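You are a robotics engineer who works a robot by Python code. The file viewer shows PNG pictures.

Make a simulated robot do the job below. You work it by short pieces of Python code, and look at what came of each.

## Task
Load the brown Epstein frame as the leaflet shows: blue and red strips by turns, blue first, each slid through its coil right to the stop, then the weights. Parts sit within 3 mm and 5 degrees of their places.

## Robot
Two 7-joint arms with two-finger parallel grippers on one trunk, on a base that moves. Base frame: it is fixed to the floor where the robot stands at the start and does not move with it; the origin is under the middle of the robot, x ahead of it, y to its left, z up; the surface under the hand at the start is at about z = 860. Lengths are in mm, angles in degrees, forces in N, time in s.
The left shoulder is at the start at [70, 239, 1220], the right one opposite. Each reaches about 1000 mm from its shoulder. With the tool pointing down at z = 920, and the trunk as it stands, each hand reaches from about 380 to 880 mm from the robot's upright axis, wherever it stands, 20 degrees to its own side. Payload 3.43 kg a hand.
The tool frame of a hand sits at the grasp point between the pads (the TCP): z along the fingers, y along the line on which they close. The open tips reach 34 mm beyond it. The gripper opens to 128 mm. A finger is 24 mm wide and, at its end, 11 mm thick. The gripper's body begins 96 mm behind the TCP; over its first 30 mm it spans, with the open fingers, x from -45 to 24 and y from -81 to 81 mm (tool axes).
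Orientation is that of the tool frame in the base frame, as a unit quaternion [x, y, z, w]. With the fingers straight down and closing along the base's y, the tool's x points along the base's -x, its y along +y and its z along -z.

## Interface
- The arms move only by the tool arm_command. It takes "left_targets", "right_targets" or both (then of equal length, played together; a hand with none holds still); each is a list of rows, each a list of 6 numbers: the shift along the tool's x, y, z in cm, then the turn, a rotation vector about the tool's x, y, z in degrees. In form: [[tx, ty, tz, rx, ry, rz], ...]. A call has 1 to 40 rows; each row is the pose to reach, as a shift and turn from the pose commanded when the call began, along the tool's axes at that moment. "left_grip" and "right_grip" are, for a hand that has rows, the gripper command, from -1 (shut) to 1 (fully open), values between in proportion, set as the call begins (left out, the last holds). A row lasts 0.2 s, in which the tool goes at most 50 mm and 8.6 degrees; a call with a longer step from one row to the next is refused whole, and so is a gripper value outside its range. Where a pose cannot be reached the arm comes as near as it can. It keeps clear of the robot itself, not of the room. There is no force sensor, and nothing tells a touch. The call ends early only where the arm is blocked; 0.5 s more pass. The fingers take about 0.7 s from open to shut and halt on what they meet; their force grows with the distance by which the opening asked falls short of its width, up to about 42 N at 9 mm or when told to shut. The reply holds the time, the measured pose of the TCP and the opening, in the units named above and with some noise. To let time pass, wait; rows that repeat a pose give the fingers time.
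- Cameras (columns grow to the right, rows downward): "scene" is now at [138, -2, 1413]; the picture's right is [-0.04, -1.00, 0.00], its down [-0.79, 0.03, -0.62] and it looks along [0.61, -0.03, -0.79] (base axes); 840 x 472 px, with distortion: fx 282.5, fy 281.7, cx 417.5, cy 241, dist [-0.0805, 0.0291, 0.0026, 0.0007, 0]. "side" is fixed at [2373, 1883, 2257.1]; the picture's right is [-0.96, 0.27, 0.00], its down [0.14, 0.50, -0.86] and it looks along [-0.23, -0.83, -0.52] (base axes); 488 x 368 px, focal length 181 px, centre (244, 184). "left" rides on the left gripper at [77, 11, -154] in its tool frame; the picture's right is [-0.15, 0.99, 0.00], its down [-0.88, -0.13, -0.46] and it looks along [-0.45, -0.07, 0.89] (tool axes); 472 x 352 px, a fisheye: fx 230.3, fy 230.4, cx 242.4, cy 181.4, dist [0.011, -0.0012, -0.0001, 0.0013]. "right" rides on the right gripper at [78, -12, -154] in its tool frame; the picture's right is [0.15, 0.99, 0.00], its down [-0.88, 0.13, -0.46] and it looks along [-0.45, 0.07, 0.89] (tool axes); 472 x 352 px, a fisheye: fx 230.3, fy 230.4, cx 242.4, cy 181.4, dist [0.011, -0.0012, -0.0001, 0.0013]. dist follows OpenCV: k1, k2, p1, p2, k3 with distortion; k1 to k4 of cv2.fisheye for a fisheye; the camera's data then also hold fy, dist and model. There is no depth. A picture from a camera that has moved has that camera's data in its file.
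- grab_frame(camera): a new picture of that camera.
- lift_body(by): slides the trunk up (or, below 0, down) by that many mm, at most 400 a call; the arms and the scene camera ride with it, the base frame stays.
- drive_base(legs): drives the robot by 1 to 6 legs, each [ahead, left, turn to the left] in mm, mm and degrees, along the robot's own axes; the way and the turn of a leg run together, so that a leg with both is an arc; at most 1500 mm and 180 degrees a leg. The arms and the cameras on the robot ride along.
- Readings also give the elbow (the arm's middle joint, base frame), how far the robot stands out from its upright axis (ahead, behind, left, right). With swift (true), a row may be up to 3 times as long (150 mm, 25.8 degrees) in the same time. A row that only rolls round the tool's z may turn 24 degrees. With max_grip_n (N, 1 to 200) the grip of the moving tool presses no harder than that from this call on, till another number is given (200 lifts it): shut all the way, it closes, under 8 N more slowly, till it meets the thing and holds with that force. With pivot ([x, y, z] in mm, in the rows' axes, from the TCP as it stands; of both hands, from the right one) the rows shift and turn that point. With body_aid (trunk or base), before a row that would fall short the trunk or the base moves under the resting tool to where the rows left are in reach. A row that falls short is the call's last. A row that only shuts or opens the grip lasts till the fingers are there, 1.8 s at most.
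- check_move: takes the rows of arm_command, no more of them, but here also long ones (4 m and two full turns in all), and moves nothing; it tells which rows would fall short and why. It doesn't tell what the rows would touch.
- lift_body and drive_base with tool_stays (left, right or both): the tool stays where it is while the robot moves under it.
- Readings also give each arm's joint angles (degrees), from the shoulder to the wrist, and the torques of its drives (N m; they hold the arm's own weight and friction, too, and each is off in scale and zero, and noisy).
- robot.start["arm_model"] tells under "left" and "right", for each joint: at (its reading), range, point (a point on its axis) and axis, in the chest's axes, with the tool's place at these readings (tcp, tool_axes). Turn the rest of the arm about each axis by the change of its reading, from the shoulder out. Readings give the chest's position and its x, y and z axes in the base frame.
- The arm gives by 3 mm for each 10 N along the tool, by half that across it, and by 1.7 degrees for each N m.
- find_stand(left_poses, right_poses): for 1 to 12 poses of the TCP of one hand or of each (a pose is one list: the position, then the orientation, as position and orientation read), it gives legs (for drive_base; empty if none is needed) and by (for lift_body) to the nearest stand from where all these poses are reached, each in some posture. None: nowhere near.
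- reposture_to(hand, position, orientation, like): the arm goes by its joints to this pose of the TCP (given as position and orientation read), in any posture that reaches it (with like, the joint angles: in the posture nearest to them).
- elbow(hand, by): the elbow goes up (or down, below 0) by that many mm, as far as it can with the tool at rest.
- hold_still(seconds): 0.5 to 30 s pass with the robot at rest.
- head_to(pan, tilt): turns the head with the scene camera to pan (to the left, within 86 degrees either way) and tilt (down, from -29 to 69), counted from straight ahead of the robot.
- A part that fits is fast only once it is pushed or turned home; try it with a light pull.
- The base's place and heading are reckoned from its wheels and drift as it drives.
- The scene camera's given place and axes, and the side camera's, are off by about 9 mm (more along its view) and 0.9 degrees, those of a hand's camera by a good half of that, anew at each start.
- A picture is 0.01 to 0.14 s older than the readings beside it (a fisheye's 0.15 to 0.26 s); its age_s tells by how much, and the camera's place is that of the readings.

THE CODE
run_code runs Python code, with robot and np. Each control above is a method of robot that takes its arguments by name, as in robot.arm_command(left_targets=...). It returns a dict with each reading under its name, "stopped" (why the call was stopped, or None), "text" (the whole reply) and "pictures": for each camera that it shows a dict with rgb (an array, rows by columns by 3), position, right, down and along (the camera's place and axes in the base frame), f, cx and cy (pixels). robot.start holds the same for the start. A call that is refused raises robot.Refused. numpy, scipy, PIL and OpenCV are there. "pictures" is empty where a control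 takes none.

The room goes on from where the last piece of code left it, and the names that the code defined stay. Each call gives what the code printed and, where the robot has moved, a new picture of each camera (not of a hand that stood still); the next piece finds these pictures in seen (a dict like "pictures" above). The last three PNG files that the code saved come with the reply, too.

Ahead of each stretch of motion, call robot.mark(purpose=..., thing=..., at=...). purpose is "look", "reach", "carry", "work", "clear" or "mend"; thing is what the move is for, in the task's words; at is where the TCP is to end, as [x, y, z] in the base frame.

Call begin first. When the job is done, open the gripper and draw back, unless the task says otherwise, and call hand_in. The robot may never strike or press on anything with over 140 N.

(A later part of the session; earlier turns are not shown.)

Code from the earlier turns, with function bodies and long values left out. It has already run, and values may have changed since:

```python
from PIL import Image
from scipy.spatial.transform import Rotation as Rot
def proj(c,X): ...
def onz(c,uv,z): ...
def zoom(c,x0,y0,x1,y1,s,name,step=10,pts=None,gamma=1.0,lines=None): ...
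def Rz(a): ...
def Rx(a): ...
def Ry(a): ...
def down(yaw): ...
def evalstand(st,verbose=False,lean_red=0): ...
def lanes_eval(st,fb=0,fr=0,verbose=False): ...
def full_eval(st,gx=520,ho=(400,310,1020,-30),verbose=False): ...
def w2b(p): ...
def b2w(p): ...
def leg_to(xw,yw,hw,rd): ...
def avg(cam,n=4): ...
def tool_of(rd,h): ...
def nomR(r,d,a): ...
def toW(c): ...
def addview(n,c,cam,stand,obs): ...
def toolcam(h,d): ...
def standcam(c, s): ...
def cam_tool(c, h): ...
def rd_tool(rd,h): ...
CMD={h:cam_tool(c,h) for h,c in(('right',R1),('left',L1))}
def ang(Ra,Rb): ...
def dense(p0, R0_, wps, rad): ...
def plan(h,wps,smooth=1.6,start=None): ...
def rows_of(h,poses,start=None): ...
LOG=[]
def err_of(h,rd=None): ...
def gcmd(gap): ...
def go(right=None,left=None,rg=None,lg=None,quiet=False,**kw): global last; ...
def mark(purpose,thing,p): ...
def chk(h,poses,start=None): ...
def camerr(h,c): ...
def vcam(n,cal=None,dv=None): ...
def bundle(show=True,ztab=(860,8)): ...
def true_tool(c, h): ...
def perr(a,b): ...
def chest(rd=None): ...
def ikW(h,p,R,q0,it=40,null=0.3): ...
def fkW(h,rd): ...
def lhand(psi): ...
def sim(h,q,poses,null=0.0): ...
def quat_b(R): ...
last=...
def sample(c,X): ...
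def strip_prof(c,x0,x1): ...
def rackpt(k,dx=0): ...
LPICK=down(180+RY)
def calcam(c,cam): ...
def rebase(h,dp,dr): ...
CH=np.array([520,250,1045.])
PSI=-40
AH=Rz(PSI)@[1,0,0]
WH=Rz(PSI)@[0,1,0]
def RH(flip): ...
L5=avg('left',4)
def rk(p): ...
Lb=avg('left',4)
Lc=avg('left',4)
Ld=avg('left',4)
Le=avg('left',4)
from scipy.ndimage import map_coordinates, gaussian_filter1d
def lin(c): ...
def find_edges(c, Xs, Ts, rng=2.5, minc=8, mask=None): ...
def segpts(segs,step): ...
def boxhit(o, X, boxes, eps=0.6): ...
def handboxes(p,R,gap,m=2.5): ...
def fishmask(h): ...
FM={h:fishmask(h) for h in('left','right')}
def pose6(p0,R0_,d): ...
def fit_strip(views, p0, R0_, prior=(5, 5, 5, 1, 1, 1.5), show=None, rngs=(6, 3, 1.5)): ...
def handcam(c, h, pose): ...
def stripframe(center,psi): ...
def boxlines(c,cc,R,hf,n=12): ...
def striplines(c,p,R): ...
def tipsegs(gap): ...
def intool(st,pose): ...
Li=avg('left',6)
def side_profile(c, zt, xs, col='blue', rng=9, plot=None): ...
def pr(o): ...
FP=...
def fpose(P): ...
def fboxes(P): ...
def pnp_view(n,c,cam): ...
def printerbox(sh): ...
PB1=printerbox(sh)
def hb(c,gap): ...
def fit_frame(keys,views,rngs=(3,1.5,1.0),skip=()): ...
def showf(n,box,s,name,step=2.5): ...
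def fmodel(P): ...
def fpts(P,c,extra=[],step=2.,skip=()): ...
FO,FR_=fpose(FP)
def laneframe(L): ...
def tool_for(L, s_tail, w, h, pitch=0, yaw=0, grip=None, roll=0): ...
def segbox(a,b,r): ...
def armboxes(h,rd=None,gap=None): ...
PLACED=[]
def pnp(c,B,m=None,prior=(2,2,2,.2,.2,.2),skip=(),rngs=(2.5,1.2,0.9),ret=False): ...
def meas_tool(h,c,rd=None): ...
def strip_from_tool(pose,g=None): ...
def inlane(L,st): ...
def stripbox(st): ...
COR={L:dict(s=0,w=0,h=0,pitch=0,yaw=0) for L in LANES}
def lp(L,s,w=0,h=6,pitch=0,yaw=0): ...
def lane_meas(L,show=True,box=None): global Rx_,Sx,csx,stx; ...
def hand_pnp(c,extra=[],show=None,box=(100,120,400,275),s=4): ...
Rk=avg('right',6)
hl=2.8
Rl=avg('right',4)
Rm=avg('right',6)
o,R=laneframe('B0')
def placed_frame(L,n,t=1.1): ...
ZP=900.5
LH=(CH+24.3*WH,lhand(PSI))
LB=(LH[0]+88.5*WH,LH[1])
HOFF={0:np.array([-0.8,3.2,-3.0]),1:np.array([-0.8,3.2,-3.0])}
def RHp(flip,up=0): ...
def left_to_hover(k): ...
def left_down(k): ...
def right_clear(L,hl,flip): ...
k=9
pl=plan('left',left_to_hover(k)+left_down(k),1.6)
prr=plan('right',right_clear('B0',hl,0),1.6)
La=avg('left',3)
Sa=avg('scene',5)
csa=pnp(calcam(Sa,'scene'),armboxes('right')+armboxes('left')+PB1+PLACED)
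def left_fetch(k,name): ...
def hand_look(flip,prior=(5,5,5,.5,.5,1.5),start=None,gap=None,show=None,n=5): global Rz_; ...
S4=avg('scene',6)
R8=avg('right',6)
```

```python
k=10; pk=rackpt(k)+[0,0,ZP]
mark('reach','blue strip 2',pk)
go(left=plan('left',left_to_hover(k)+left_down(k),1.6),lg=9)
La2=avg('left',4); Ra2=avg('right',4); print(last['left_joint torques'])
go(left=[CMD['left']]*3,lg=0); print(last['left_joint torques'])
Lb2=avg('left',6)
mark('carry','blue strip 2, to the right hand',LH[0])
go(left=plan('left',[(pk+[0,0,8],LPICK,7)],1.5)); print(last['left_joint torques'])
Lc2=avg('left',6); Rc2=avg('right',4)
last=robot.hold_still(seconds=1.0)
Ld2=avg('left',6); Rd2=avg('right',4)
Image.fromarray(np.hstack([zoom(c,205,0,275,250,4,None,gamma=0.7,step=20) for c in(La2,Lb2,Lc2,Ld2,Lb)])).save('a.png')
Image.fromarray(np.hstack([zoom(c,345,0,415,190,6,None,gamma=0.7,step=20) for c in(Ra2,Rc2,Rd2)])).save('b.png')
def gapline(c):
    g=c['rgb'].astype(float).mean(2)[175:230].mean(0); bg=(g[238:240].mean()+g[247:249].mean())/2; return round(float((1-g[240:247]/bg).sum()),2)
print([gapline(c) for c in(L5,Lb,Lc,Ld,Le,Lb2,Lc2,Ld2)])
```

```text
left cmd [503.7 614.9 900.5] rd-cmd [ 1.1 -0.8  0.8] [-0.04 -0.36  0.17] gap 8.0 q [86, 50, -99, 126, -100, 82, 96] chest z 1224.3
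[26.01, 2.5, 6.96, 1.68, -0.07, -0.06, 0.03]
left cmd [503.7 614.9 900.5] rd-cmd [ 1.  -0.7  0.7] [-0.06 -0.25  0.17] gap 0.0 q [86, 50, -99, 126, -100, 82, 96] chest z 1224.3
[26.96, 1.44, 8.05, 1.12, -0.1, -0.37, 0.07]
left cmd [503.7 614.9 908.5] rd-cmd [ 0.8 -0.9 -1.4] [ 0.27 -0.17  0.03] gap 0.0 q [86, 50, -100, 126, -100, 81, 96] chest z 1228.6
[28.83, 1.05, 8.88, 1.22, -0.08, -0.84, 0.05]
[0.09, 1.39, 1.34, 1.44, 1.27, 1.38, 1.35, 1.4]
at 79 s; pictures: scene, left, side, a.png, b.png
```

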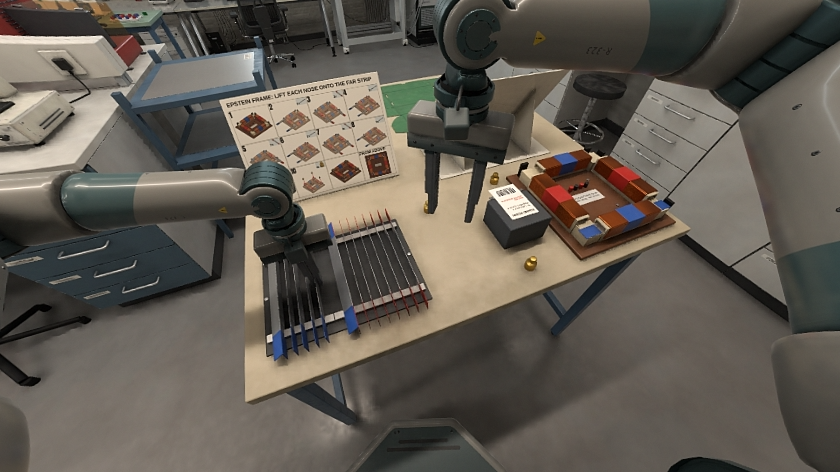

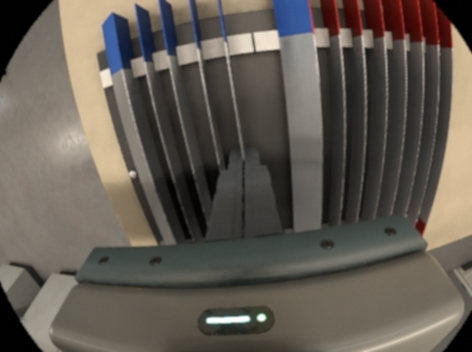

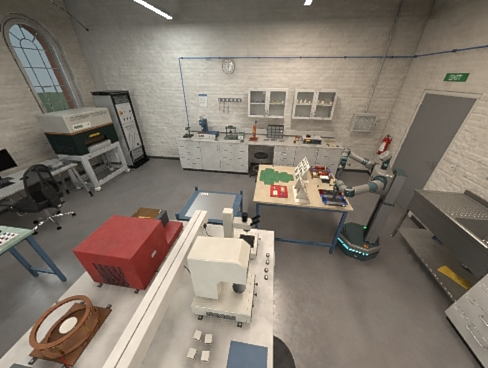

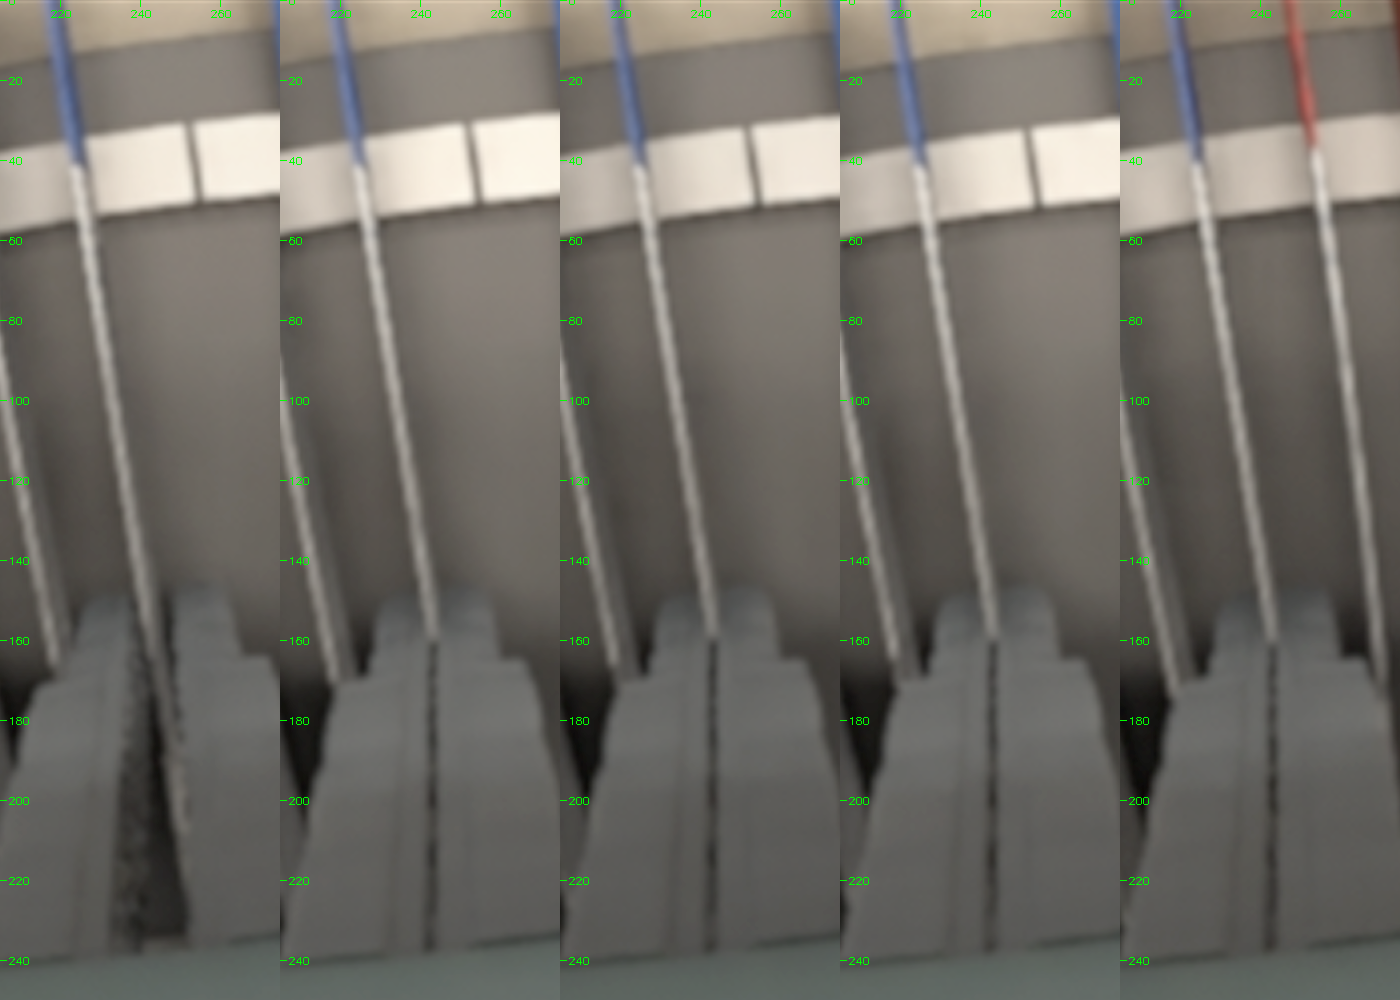

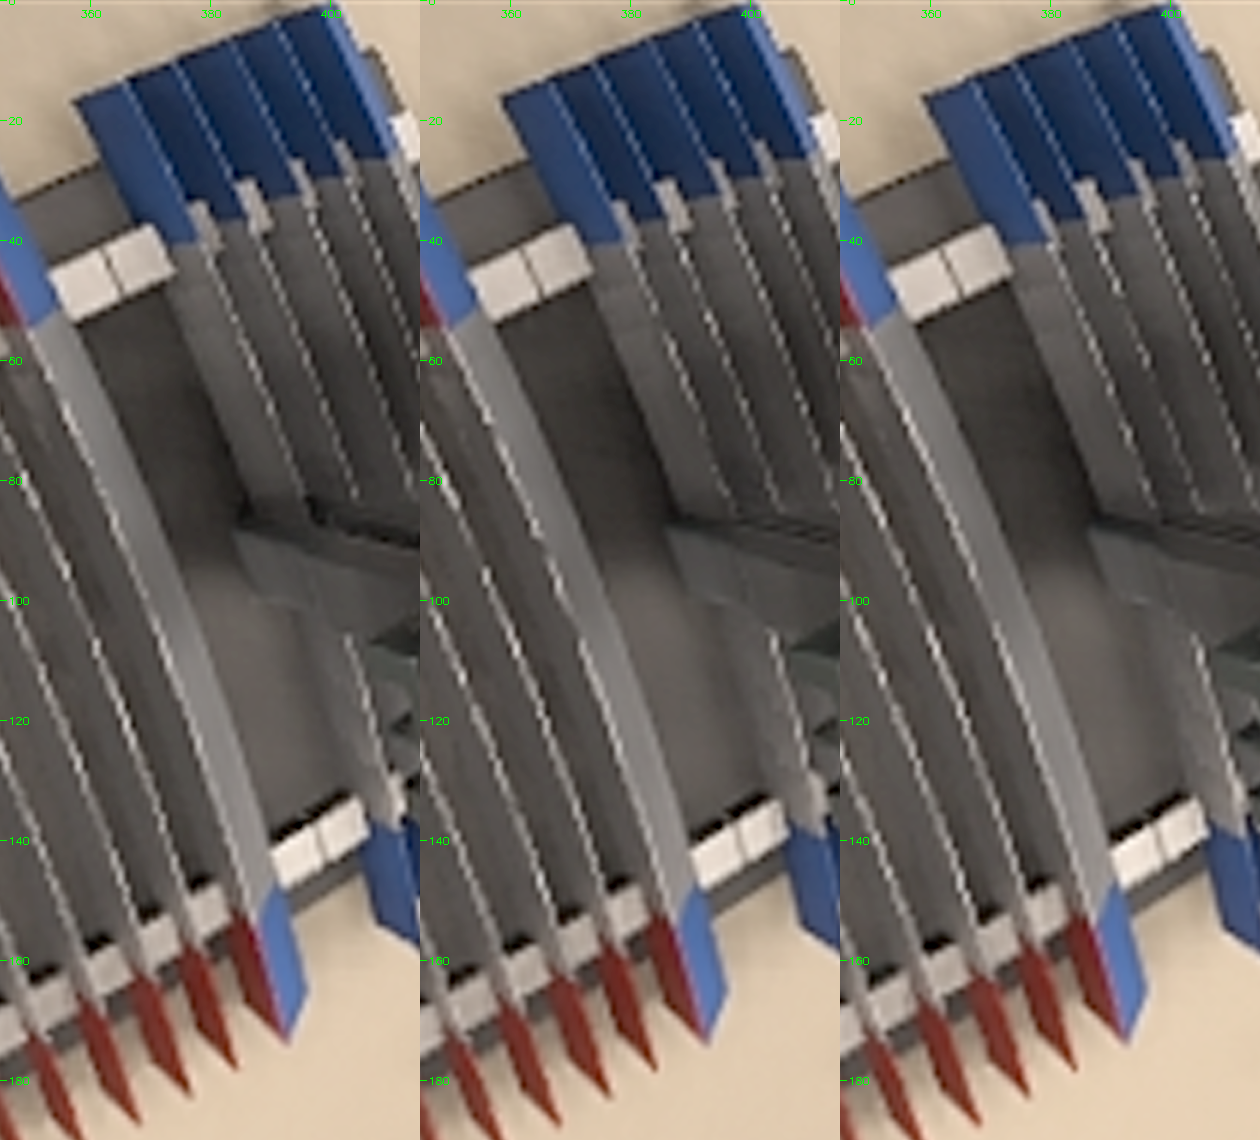

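```python
def ridge_end(c):
    # row at which the strip's top edge runs in between the left fingers, and row of the paint boundary
    g=c['rgb'].astype(float); col=g[140:180,240:246].mean(2); prof=col[:,2:5].mean(1)
    d=np.diff(gaussian_filter1d(prof,1)); i=d.argmin()
    b=(g[25:60,219:230,2]-g[25:60,219:230,0]).max(1); j=np.diff(gaussian_filter1d(b,1)).argmin()
    return 140+i+.5,25+j+.5
go(left=plan('left',[(pk+[0,0,16],LPICK,6),(pk+[0,0,58],LPICK,16)],1.2))
Le2=avg('left',4); print(gapline(Le2),ridge_end(Lb2),ridge_end(Le2))
assert gapline(Le2)>0.8 and abs(ridge_end(Le2)[0]-ridge_end(Lb2)[0])<2.1
go(left=plan('left',[(pk+[0,0,98],LPICK,22),(LH[0],LH[1],25)],2.5))
Lf2=avg('left',4); print(gapline(Lf2),ridge_end(Lf2))
st,t,a=hand_look(0,show='a.png')
```

```text
left cmd [503.7 614.9 958.5] rd-cmd [ 0.9 -0.5  0.6] [-0.06 -0.25  0.03] gap 0.0 q [90, 50, -96, 127, -94, 85, 96] chest z 1228.6
1.42 (np.float64(159.5), np.float64(41.5)) (np.float64(159.5), np.float64(41.5))
left cmd [ 535.6  268.6 1045. ] rd-cmd [ 1.6 -2.1 -0.6] [ 0.13 -0.26 -0.08] gap 0.0 q [59, 16, -58, 69, -39, 70, 8] chest z 1227.0
1.28 (np.float64(147.5), np.float64(42.5))
strip in right tool [ 7.84 -0.51 69.26] roll,droop,yaw [-0.01 -0.01 -0.5 ] [129] 0.18
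at 85 s; pictures: scene, left, side, a.png
```

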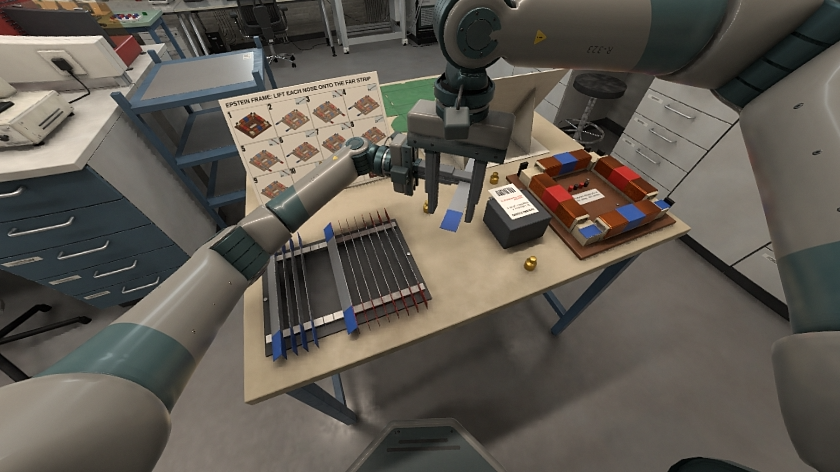

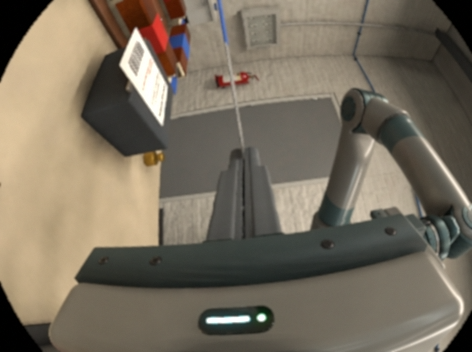

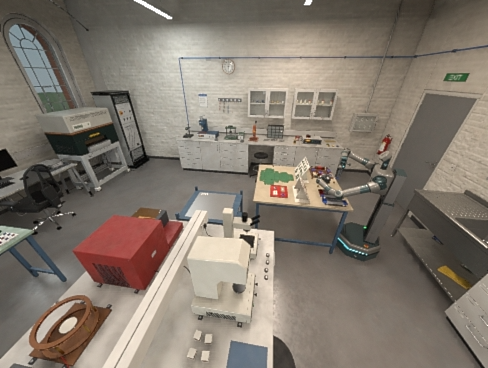

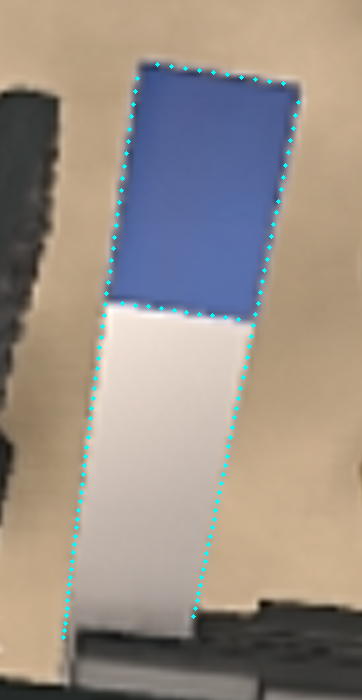

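```python
def take_over(flip,t,a,name,da=0.8):
    sg=-1 if flip else 1
    p,R=RHp(flip,0); p=p+AH*(10.5-sg*t[0]+da)+WH*sg*t[1]; R=Rz(0.7*a[2])@R
    mark('reach',name+', by its edges',p)
    go(right=plan('right',[(p,R,16)],1.3))
    st,t,a=hand_look(flip)
    return st,t,a
def swap(flip,name):
    go(right=[CMD['right']]*2,rg=0,quiet=True); print('gap',last['right_finger_gap'])
    assert 27.5<last['right_finger_gap']<30.5
    mark('clear',name+' (left hand lets go)',LB[0])
    l0=CMD['left']
    go(left=[l0]*2+plan('left',[(LB[0],LB[1],35)],1.2),lg=22,quiet=True)
    global Li
    Li=avg('left',5)
def grip_meas(flip,col,show='b.png'):
    st,t,a=hand_look(flip,prior=(5,5,5,.5,1,1.5))
    zt=109.5
    n=side_profile(Li,zt,[110,120,130,140],col); tl=side_profile(Li,zt,[-118,-124],col); pr(n+tl)
    hn=np.mean([x[1] for x in n]); ht=np.mean([x[1] for x in tl]); print('raw droop in left view',np.degrees((ht-hn)/246).round(2),camerr('left',Li),camerr('right',Rz_))
    if show: zoom(Li,205,0,275,245,4,show,gamma=0.8)
    return t,a
st,t,a=take_over(0,t,a,'blue strip 2')
```

```text
right cmd [ 418.1  339.1 1069. ] rd-cmd [ 1.4 -0.4 -1.7] [ 0.23 -0.03  0.33] gap 52.1 q [100, 26, -89, 118, -80, 90, -66] chest z 1227.0
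strip in right tool [13.71  0.19 24.93] roll,droop,yaw [-0.03 -0.05 -0.37] [104] 0.16
at 87 s; pictures: scene, right, side
```

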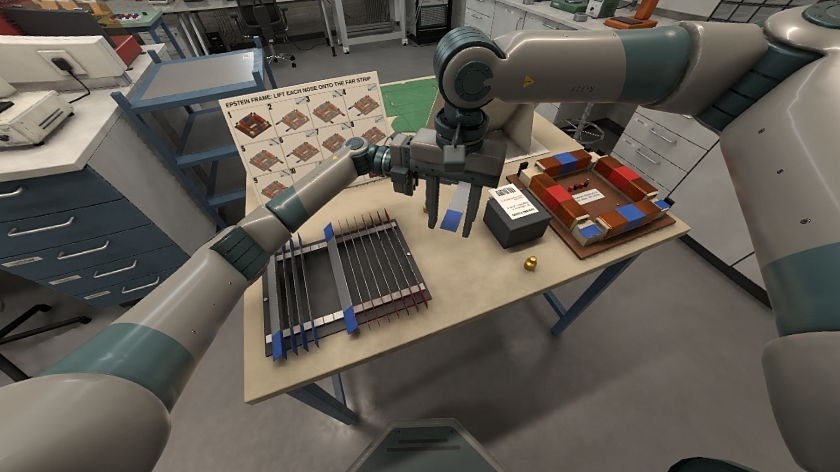

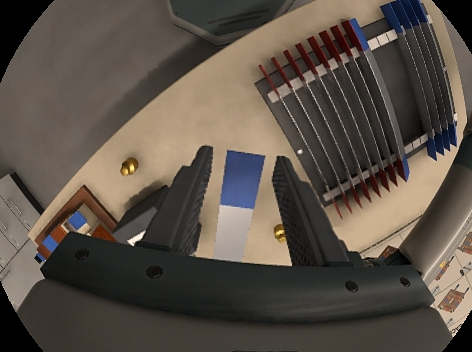

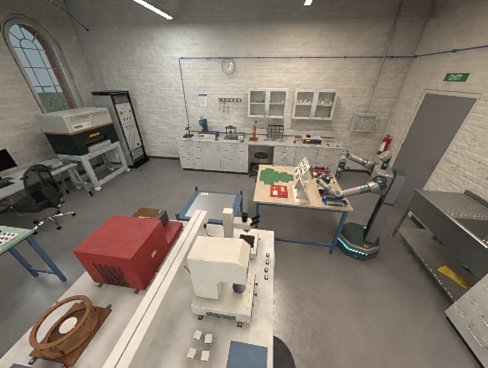

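```python
swap(0,'blue strip 2')
t,a=grip_meas(0,'blue')
```

```text
gap 29.0
strip in right tool [13.99 -0.18 24.05] roll,droop,yaw [-0.02 -0.01 -0.19] [50] 0.17
[(110.0, -3.02, 28.0), (120.0, -3.08, 29.0), (130.0, -3.1, 30.0), (140.0, -3.16, 29.0), (-118.0, -2.47, 16.0), (-124.0, -2.49, 13.0)]
raw droop in left view 0.14 (array([ 1.  , -2.63,  2.06]), array([ 0.115, -0.111, -0.095])) (array([ 2.92, -2.54, -1.02]), array([0.288, 0.183, 0.225]))
at 90 s; pictures: scene, right, left, side, b.png
```

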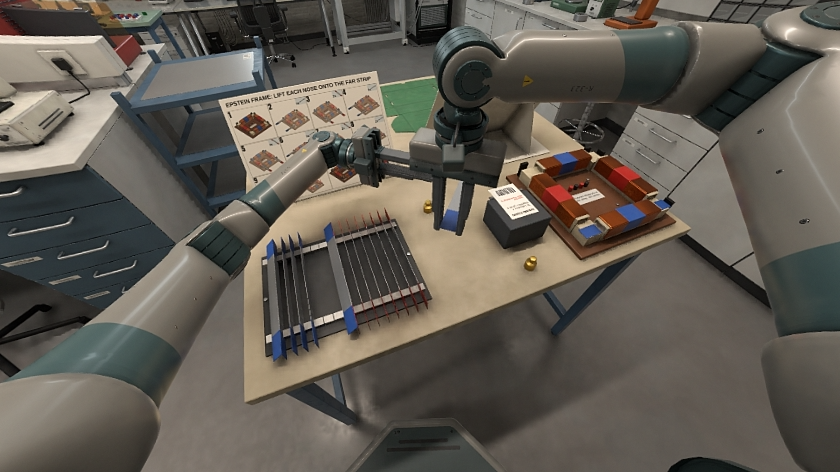

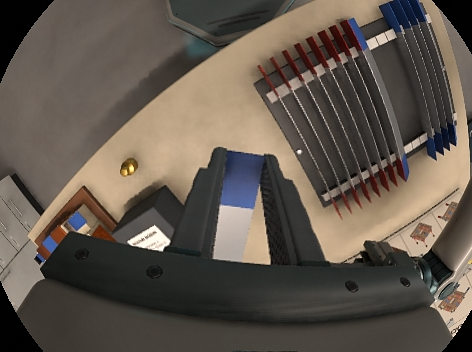

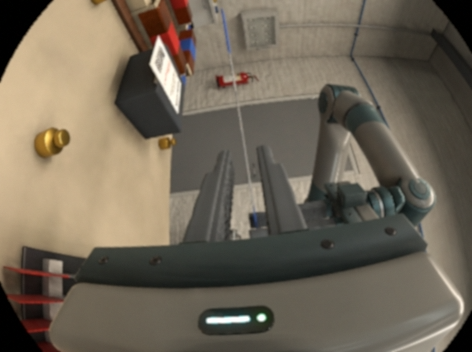

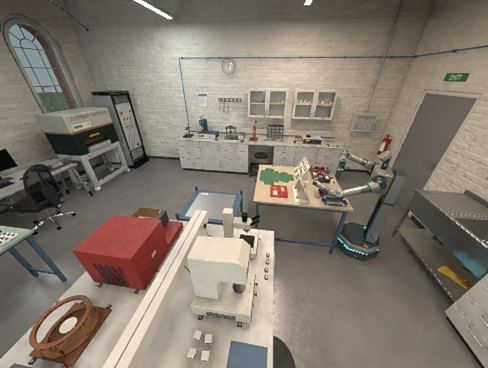

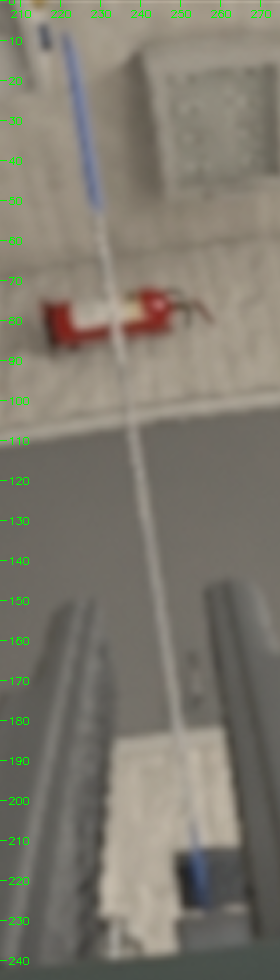

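```python
GRIP=dict(flip=0,tx=13.7,z=25.3,droop=-0.05)
COR['B1']=dict(COR['B0'])
def carry_in(L,name,h=6,lpark=None,delay=0,s_end=-406,pitch=0):
    Pa=lp(L,-428,0,75); pl=plan('right',[(*Pa,32),(*lp(L,-428,0,28),18),(*lp(L,-426,0,h+1,pitch),10),(*lp(L,s_end,0,h,pitch),8)],1.8)
    pl=[CMD['right']]*delay+pl
    mark('carry',name+', to its coil',pl[-1][0])
    go(right=pl,left=plan('left',[lpark],1.6) if lpark is not None else None)
LPARK=(rackpt(6)+[0,0,ZP+110],LPICK)
chk('right',[lp('B1',-428,0,75),lp('B1',-406),lp('B1',-170)])
carry_in('B1','blue strip 2',6,LPARK,4)
r=lane_meas('B1')
```

```text
every row is in reach
right cmd [635.6 232.5 933.8] rd-cmd [2.7 1.4 1. ] [0.46 0.17 0.23] gap 29.0 q [88, 16, -96, 68, -89, 83, -58] chest z 1226.3
left cmd [ 505.3  530.9 1010.5] rd-cmd [ 0.5  0.1 -1.3] [ 0.1  -0.45 -0.08] gap 22.0 q [97, 38, -95, 121, -87, 86, 102] chest z 1226.3
readings {'tail': [-404.49, 0.92, 8.48], 'nose': [-104.5, 3.24, 9.13], 'roll': -0.11}
scene    {'tail': [-404.48, -1.02, 6.86], 'nose': [-104.49, 1.11, 7.42], 'roll': -0.11} [216] 0.12 (494, 0.1, [0.58, 0.09, 0.46, 0.02, 0.0, 0.02])
at 95 s; pictures: scene, right, left, side, a.png
```

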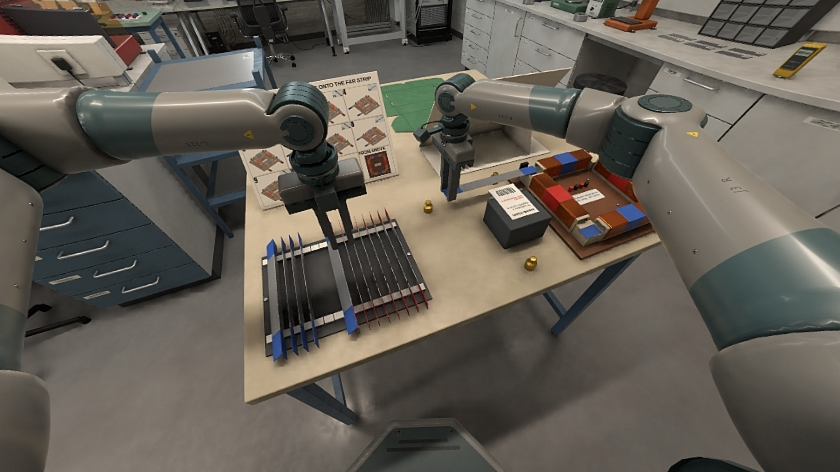

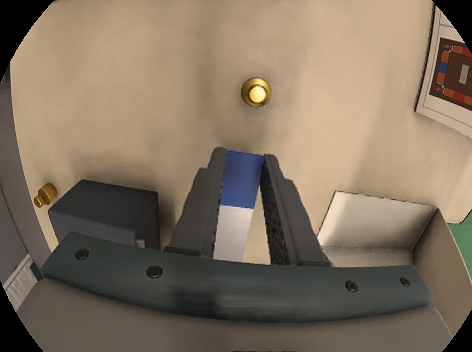

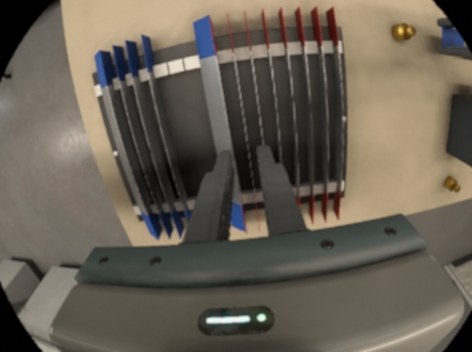

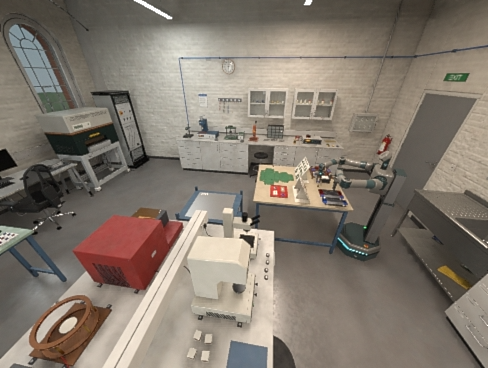

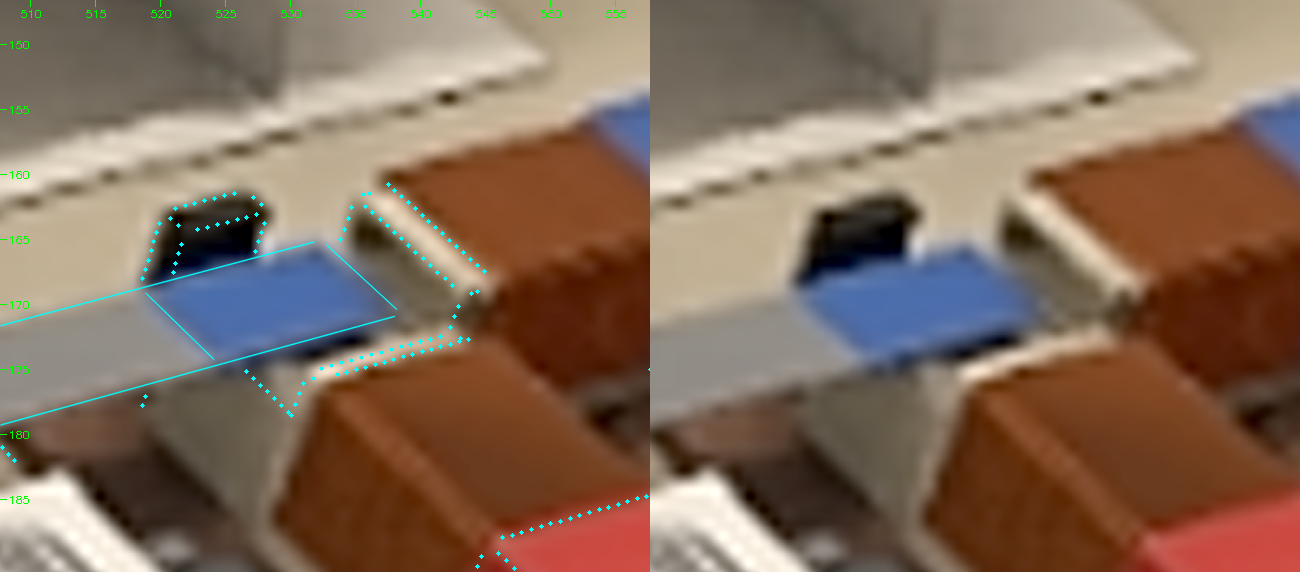

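```python
mt=meas_tool('right',Rx_); st0=strip_from_tool(mt); BA=armboxes('right')+armboxes('left')+PB1
B2=handboxes(*mt,29,1)+BA[5:]
for prr in((1.2,1.2,1.2,.2,.25,.25),(3,3,3,.2,.5,.5)):
    st,d,n,e=fit_strip([(csx,B2+fboxes(FP),None,1)],*st0,prior=prr,rngs=(2.5,1.2,1),show='a.png'); print(inlane('B1',st),n,e)
zoom(Sx,430,155,550,210,11,'b.png',gamma=0.8,lines=striplines(csx,*st))
Lx=avg('left',4); zoom(Lx,380,0,472,110,9,'c.png',gamma=0.8,lines=striplines(calcam(Lx,'left'),*st))
```

```text
{'tail': [-405.93, -2.56, 8.46], 'nose': [-105.94, -0.44, 8.9], 'roll': -0.1} [230] 0.11353796193511992
{'tail': [-405.94, -2.51, 8.45], 'nose': [-105.94, -0.47, 8.89], 'roll': -0.1} [230] 0.10901133975571212
at 95 s; pictures: a.png, b.png, c.png
```

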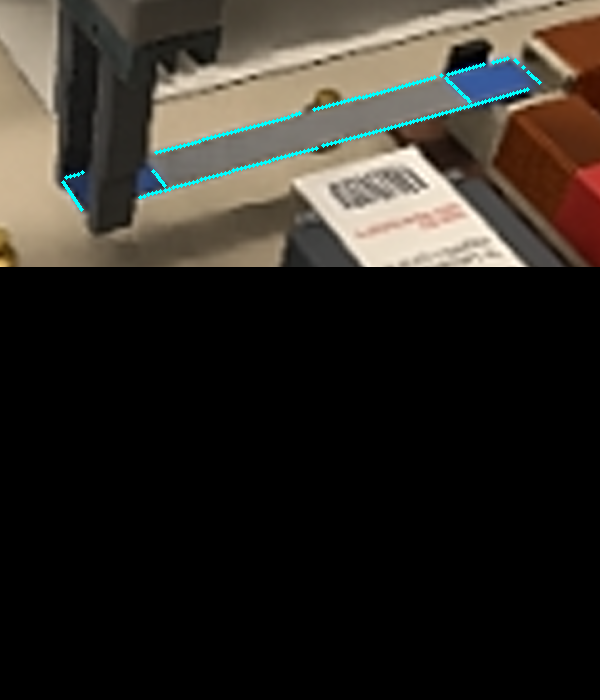

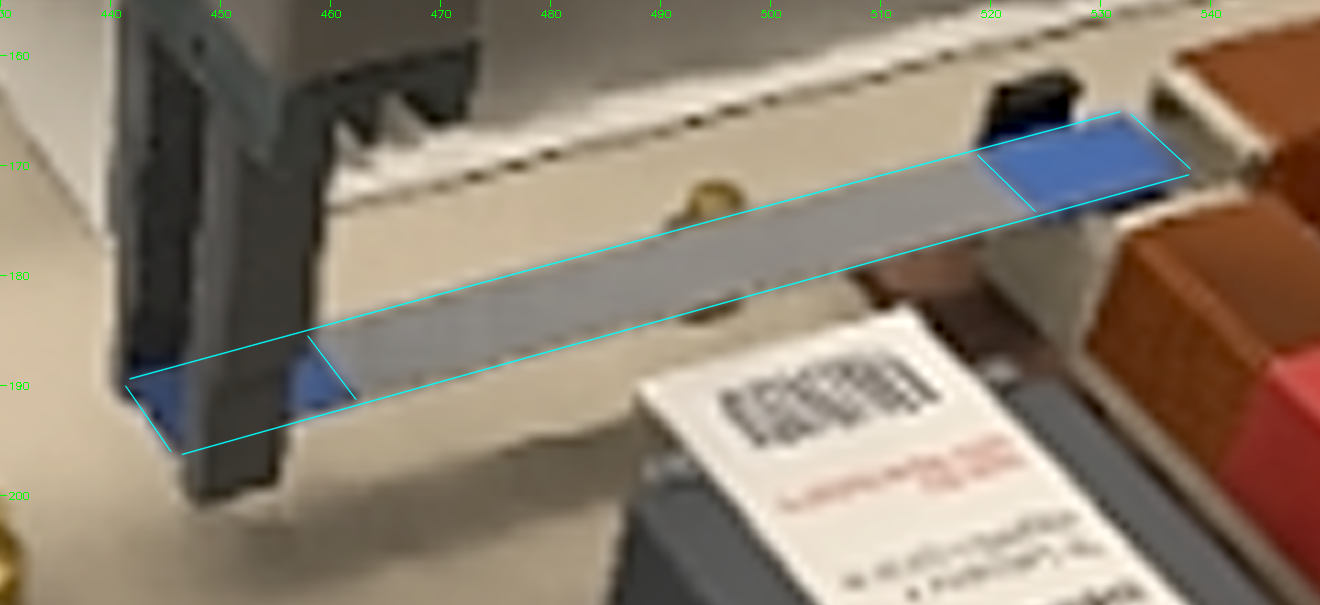

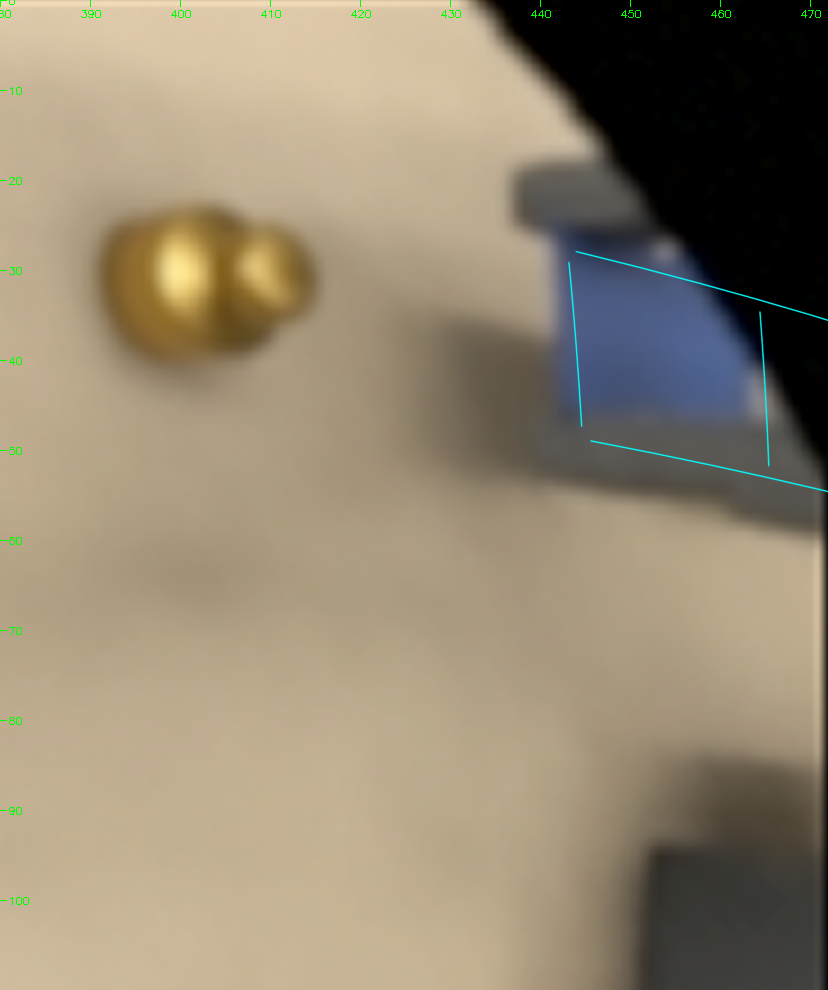

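```python
def lane_meas(L,nose_h=None,show=True):
    global Sx,Rx_,csx,stx
    Sx=avg('scene',5); Rx_=avg('right',2)
    mt=meas_tool('right',Rx_); st0=strip_from_tool(mt); r0=inlane(L,st0); print('readings',r0)
    BA=armboxes('right')+armboxes('left')+PB1
    csx,info=pnp(calcam(Sx,'scene'),BA+[stripbox(st0)]+PLACED,ret=True)
    B2=handboxes(*mt,29,1.5)+BA[5:]+fboxes(FP)
    if nose_h is not None:
        dp=np.degrees((r0['nose'][2]-nose_h)/300); st0=(st0[0],st0[1]@Ry(dp))
    stx,d,n,e=fit_strip([(csx,B2,None,1)],*st0,prior=(1.2,1.2,1.2,.2,.25,.25),rngs=(2.5,1.2,1)); r=inlane(L,stx); print('scene   ',r,n,round(e,2),info)
    o,R=laneframe(L); nz=o+R@np.array(r['nose']); dr=R.T@(nz-csx['position']); dr/=dr[2]
    print('   along the sight line, per mm of height: ds %.2f dw %.2f'%(dr[0],dr[1]))
    if nose_h is not None:
        r['nose']=(np.array(r['nose'])+dr*(nose_h-r['nose'][2])).round(2).tolist(); print('   nose if resting',r['nose'])
    if show:
        u=proj(csx,stx[0]+stx[1]@[290,0,0]); X,T,K,ok,tg=fpts(FP,csx,BA+[stripbox(stx)],2.5)
        a=zoom(Sx,u[0]-25,u[1]-18,u[0]+25,u[1]+18,13,None,gamma=0.8,pts=proj(csx,X[ok]),lines=striplines(csx,*stx),step=5); b=zoom(Sx,u[0]-25,u[1]-18,u[0]+25,u[1]+18,13,None,gamma=0.8,step=0)
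        Image.fromarray(np.hstack([a,b])).save('a.png')
    return r
go(right=plan('right',[(*lp('B1',-402,0,2.5,-1.3),4)],1.5))
r=lane_meas('B1',0.55)
```

```text
right cmd [635.7 227.9 930. ] rd-cmd [ 0.5 -1.3  0.1] [-0.25 -0.23  0.23] gap 29.0 q [88, 17, -96, 68, -89, 83, -59] chest z 1226.3
readings {'tail': [-399.13, -0.14, 4.02], 'nose': [-99.15, 1.89, 1.39], 'roll': 0.26}
scene    {'tail': [-399.99, -2.05, 3.95], 'nose': [-100.01, 0.11, 1.05], 'roll': 1.23} [238] 0.09 (504, 0.11, [0.66, 0.02, 0.02, 0.02, -0.01, 0.03])
   along the sight line, per mm of height: ds -1.11 dw -1.00
   nose if resting [-99.45, 0.61, 0.55]
at 96 s; pictures: scene, right, side, a.png
```

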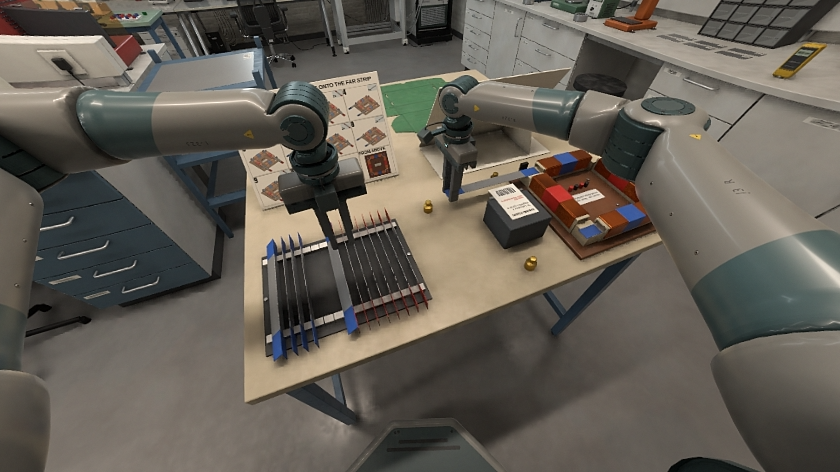

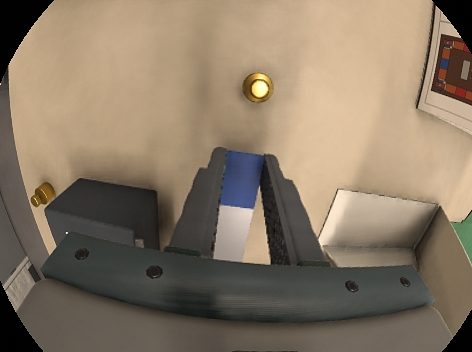

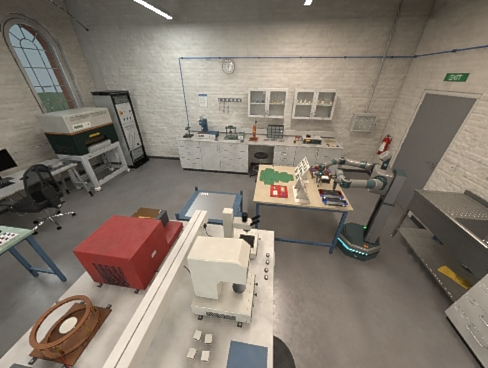

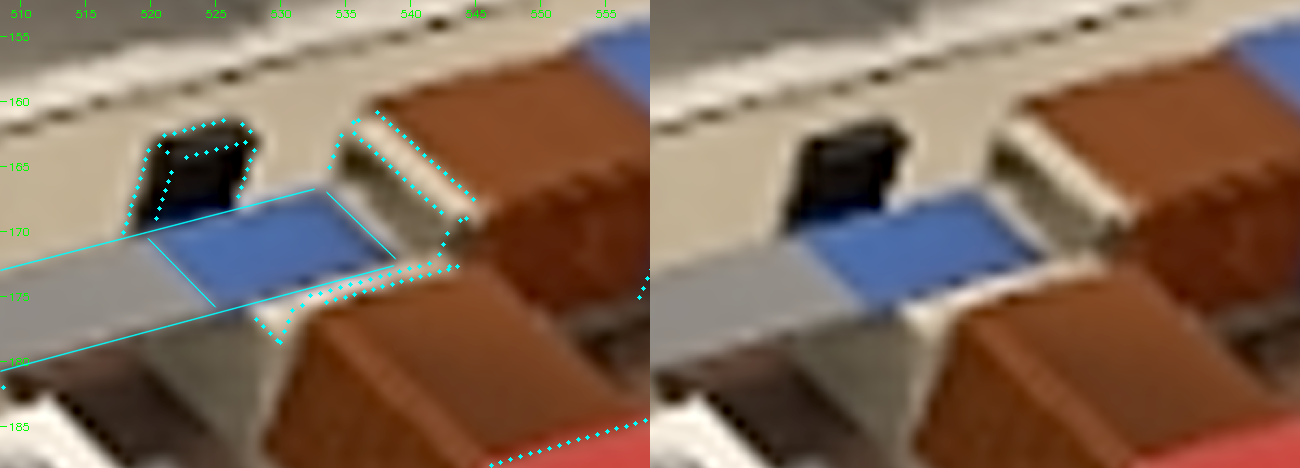

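```python
def sf(f): return f-GRIP['tx']-12
def end_meas(L,n,show='b.png'):
    global Rk,crk
    Rk=avg('right',5)
    tt,crk,info=hand_pnp(Rk,[stripbox(strip_from_tool(CMD['right']))],show,(10,0,472,275),2.6); r=inlane(L,strip_from_tool(tt)); print(info,perr(tt,CMD['right']),r)
    c=inlane(L,strip_from_tool(CMD['right'])); k=COR[L]
    return r
COR['B1'].update(w=-0.2,yaw=-0.08)
mark('work','blue strip 2, through the far blue coil',lp('B1',sf(-151),0,3)[0])
go(right=plan('right',[(*lp('B1',-385,0,2.8,-1.0),5)],1)); print(last['right_joint torques'])
r=lane_meas('B1'); assert r['nose'][0]>-89
go(right=plan('right',[(*lp('B1',-320,0,4.5,0),20),(*lp('B1',sf(-151),0,3.5),22)],2)); print(last['right_joint torques'])
r=end_meas('B1',0)
```

```text
right cmd [636.8 211.1 930.4] rd-cmd [0.2 0.5 0.4] [ 0.05 -0.22  0.07] gap 29.0 q [88, 18, -96, 67, -89, 83, -61] chest z 1226.2
[29.45, -1.97, 8.44, 0.05, -0.02, 0.13, -0.02]
readings {'tail': [-382.65, 0.67, 4.05], 'nose': [-82.66, 0.69, 1.13], 'roll': 0.22}
scene    {'tail': [-382.71, 0.46, 1.28], 'nose': [-82.71, 0.23, 0.05], 'roll': 1.69} [223] 0.12 (515, 0.1, [0.6, 0.18, 0.19, 0.04, -0.01, 0.04])
   along the sight line, per mm of height: ds -1.14 dw -1.00
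right cmd [641.1   3.3 931.3] rd-cmd [ 1.5 -0.1 -0.7] [ 0.5   0.01 -0.18] gap 29.0 q [87, 24, -94, 43, -88, 84, -90] chest z 1226.8
[31.49, -2.44, 6.12, 0.17, -0.19, -0.39, -0.07]
(401, 0.17, [0.94, -0.5, -0.19, 0.22, 0.03, 0.05]) (array([ 1.86,  1.11, -1.63]), array([ 0.73, -0.02, -0.2 ])) {'tail': [-176.1, 1.74, 3.34], 'nose': [123.9, 0.29, 2.41], 'roll': 0.04}
at 100 s; pictures: scene, right, side, a.png, b.png
```

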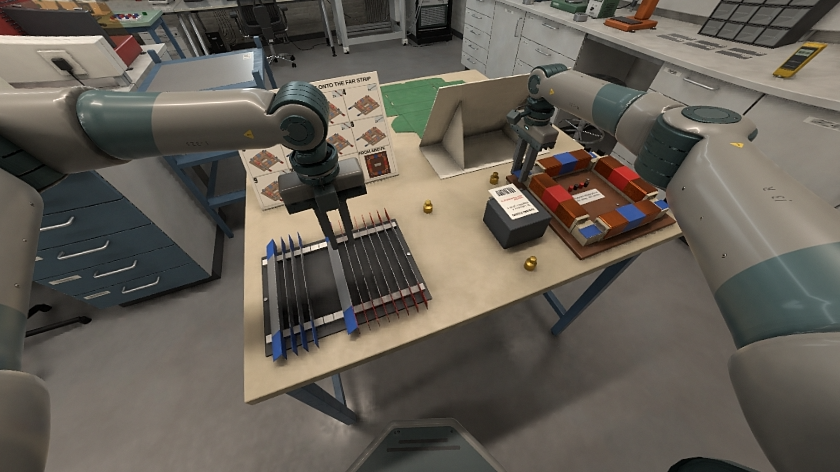

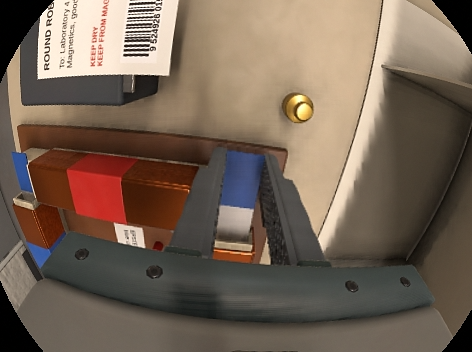

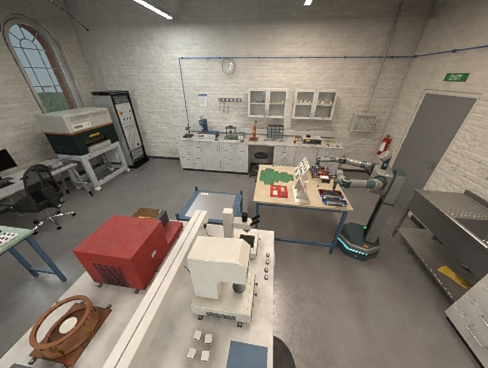

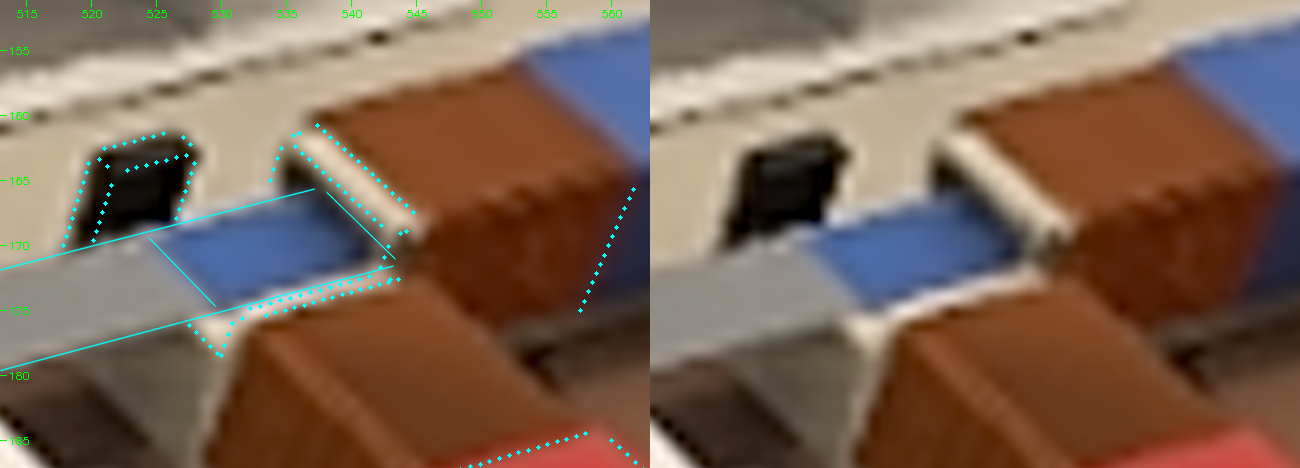

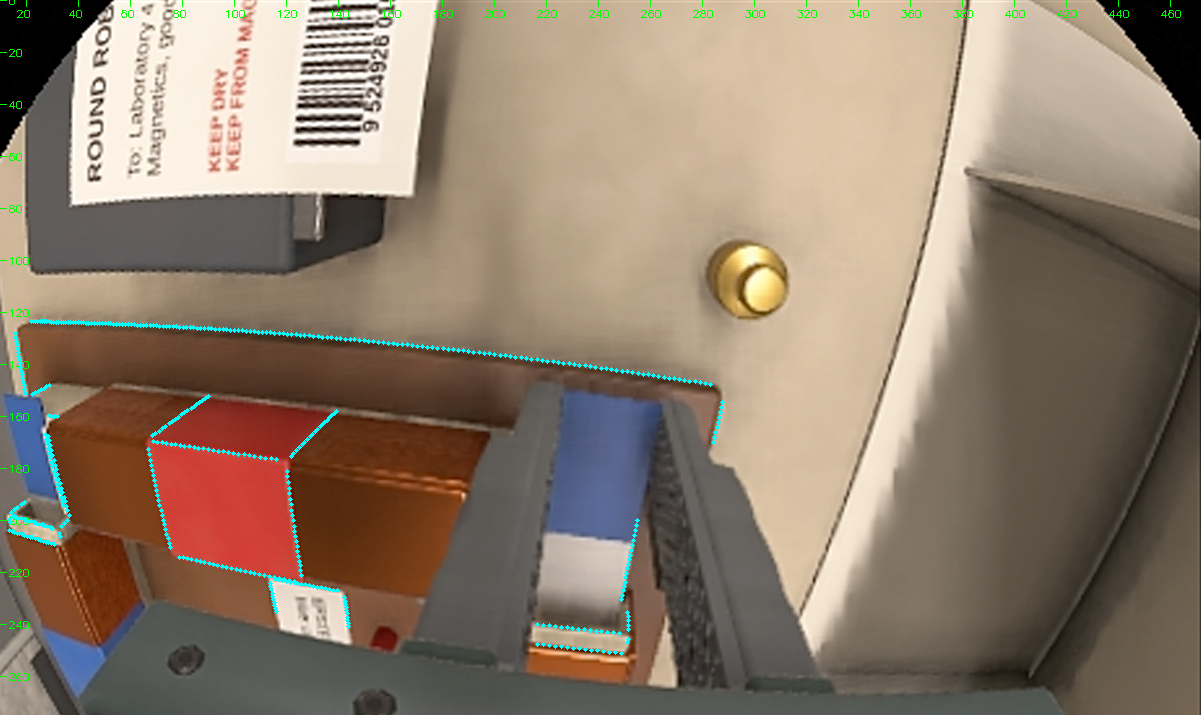

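```python
def finish(L,n,r,name,cmd_h,cmd_f=-151,t=1.1,pitch=0):
    # r: measured strip pose at commanded (cmd_f, w=0, cmd_h)
    ds=r['tail'][0]-sf(cmd_f); dw=-r['tail'][1]; hl=cmd_h-(r['tail'][2]-(n*t+t/2+1.0))
    dy=-np.degrees((r['nose'][1]-r['tail'][1])/300)*0.7
    q=lambda f,up=0: lp(L,sf(f)-ds,dw,hl+up,pitch,dy)
    print('ds',round(ds,2),'dw',round(dw,2),'hl',round(hl,2))
    go(right=plan('right',[(*q(-148),3)],1),quiet=True)
    mark('work',name+', push to the stop',q(-147)[0])
    back=-148-GRIP['tx']-12-5
    go(right=[CMD['right']]*2+plan('right',[(*q(back),14)],1),rg=40,quiet=True)
    global Rl,Rm,QEND
    Rl=avg('right',3)
    go(right=[CMD['right']]+plan('right',[(*q(-155),9),(*q(-147.2),3.5)],1),rg=4); print(last['right_joint torques'])
    Rm=avg('right',4); pf=placed_frame(L,n)
    tt,cr,info=hand_pnp(Rm,[stripbox(pf)]); f=inlane(L,strip_from_tool(tt)); print('finger front at s =',round(f['tail'][0]+GRIP['tx']+12,2),info[:2])
    QEND=q; return q
def clear_and_next(k,name,flip,prev):
    mark('clear',prev,QEND(-160,100)[0])
    go(right=plan('right',[(*QEND(-157),8),(*QEND(-162,100),30)],1.3),left=plan('left',left_to_hover(k),1.6),lg=9,quiet=True)
    global Rn
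    Rn=avg('right',4); Rn['mt']=meas_tool('right',Rn); Rn['gap']=last['right_finger_gap']
    mark('reach',name,rackpt(k)+[0,0,ZP])
    go(right=plan('right',[RHp(flip,45)],1.6),left=plan('left',left_down(k),1.6),rg=52)
def check_placed(L,n,c,show='c.png'):
    pf=placed_frame(L,n); cr=handcam(c,'right',c['mt']); B=handboxes(*c['mt'],c['gap'],2)+PB1
    cr,info=pnp(cr,B+PLACED+[stripbox(pf)],FM['right'],prior=(1.2,1.2,1.2,.15,.15,.15),ret=True,rngs=(4,2,1.2))
    st,d,nn,e=fit_strip([(cr,B+[b for b in fboxes(FP)],FM['right'],1)],*pf,prior=(3,2,.1,.02,.02,.3),rngs=(3,1.5)); print('placed',L,n,inlane(L,st),nn,round(e,2),info[:2])
    u=proj(cr,st[0]+st[1]@[20,0,0])
    if show: zoom(c,u[0]-50,u[1]-45,u[0]+50,u[1]+45,8,show,gamma=0.8,lines=striplines(cr,*st)[2:3],step=20)
    return st
finish('B1',0,r,'blue strip 2',3.5)
clear_and_next(0,'red strip 1',1,'blue strip 2')
check_placed('B1',0,Rn); PLACED.append(stripbox(placed_frame('B1',0)))
La=avg('left',3); zoom(La,195,0,295,250,3,'a.png',gamma=0.7,step=20)
```

```text
ds 0.6 dw -1.74 hl 1.71
right cmd [639.5   0.  929.5] rd-cmd [-0.   4.2  1.4] [ 0.44 -0.09 -0.12] gap 3.8 q [87, 25, -94, 44, -88, 84, -90] chest z 1228.2
[30.19, 1.71, 5.34, -1.78, -1.39, -0.1, 0.05]
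finger front at s = -150.39 (387, 0.15)
right cmd [ 415.7  341.7 1114. ] rd-cmd [ 0.2 -0.2 -0.6] [ 0.44 -0.17  0.14] gap 52.0 q [112, 25, -96, 116, -71, 84, 110] chest z 1225.8
left cmd [507.7 404.9 900.5] rd-cmd [1.8 0.9 1.9] [ 0.1  -0.45 -0.08] gap 8.1 q [88, 20, -100, 104, -96, 80, 104] chest z 1225.8
placed B1 0 {'tail': [-149.3, 0.0, 0.55], 'nose': [150.7, -0.0, 0.55], 'roll': 0.0} [0] 0.0 (534, 0.12)
at 112 s; pictures: scene, right, left, side, c.png, a.png
```

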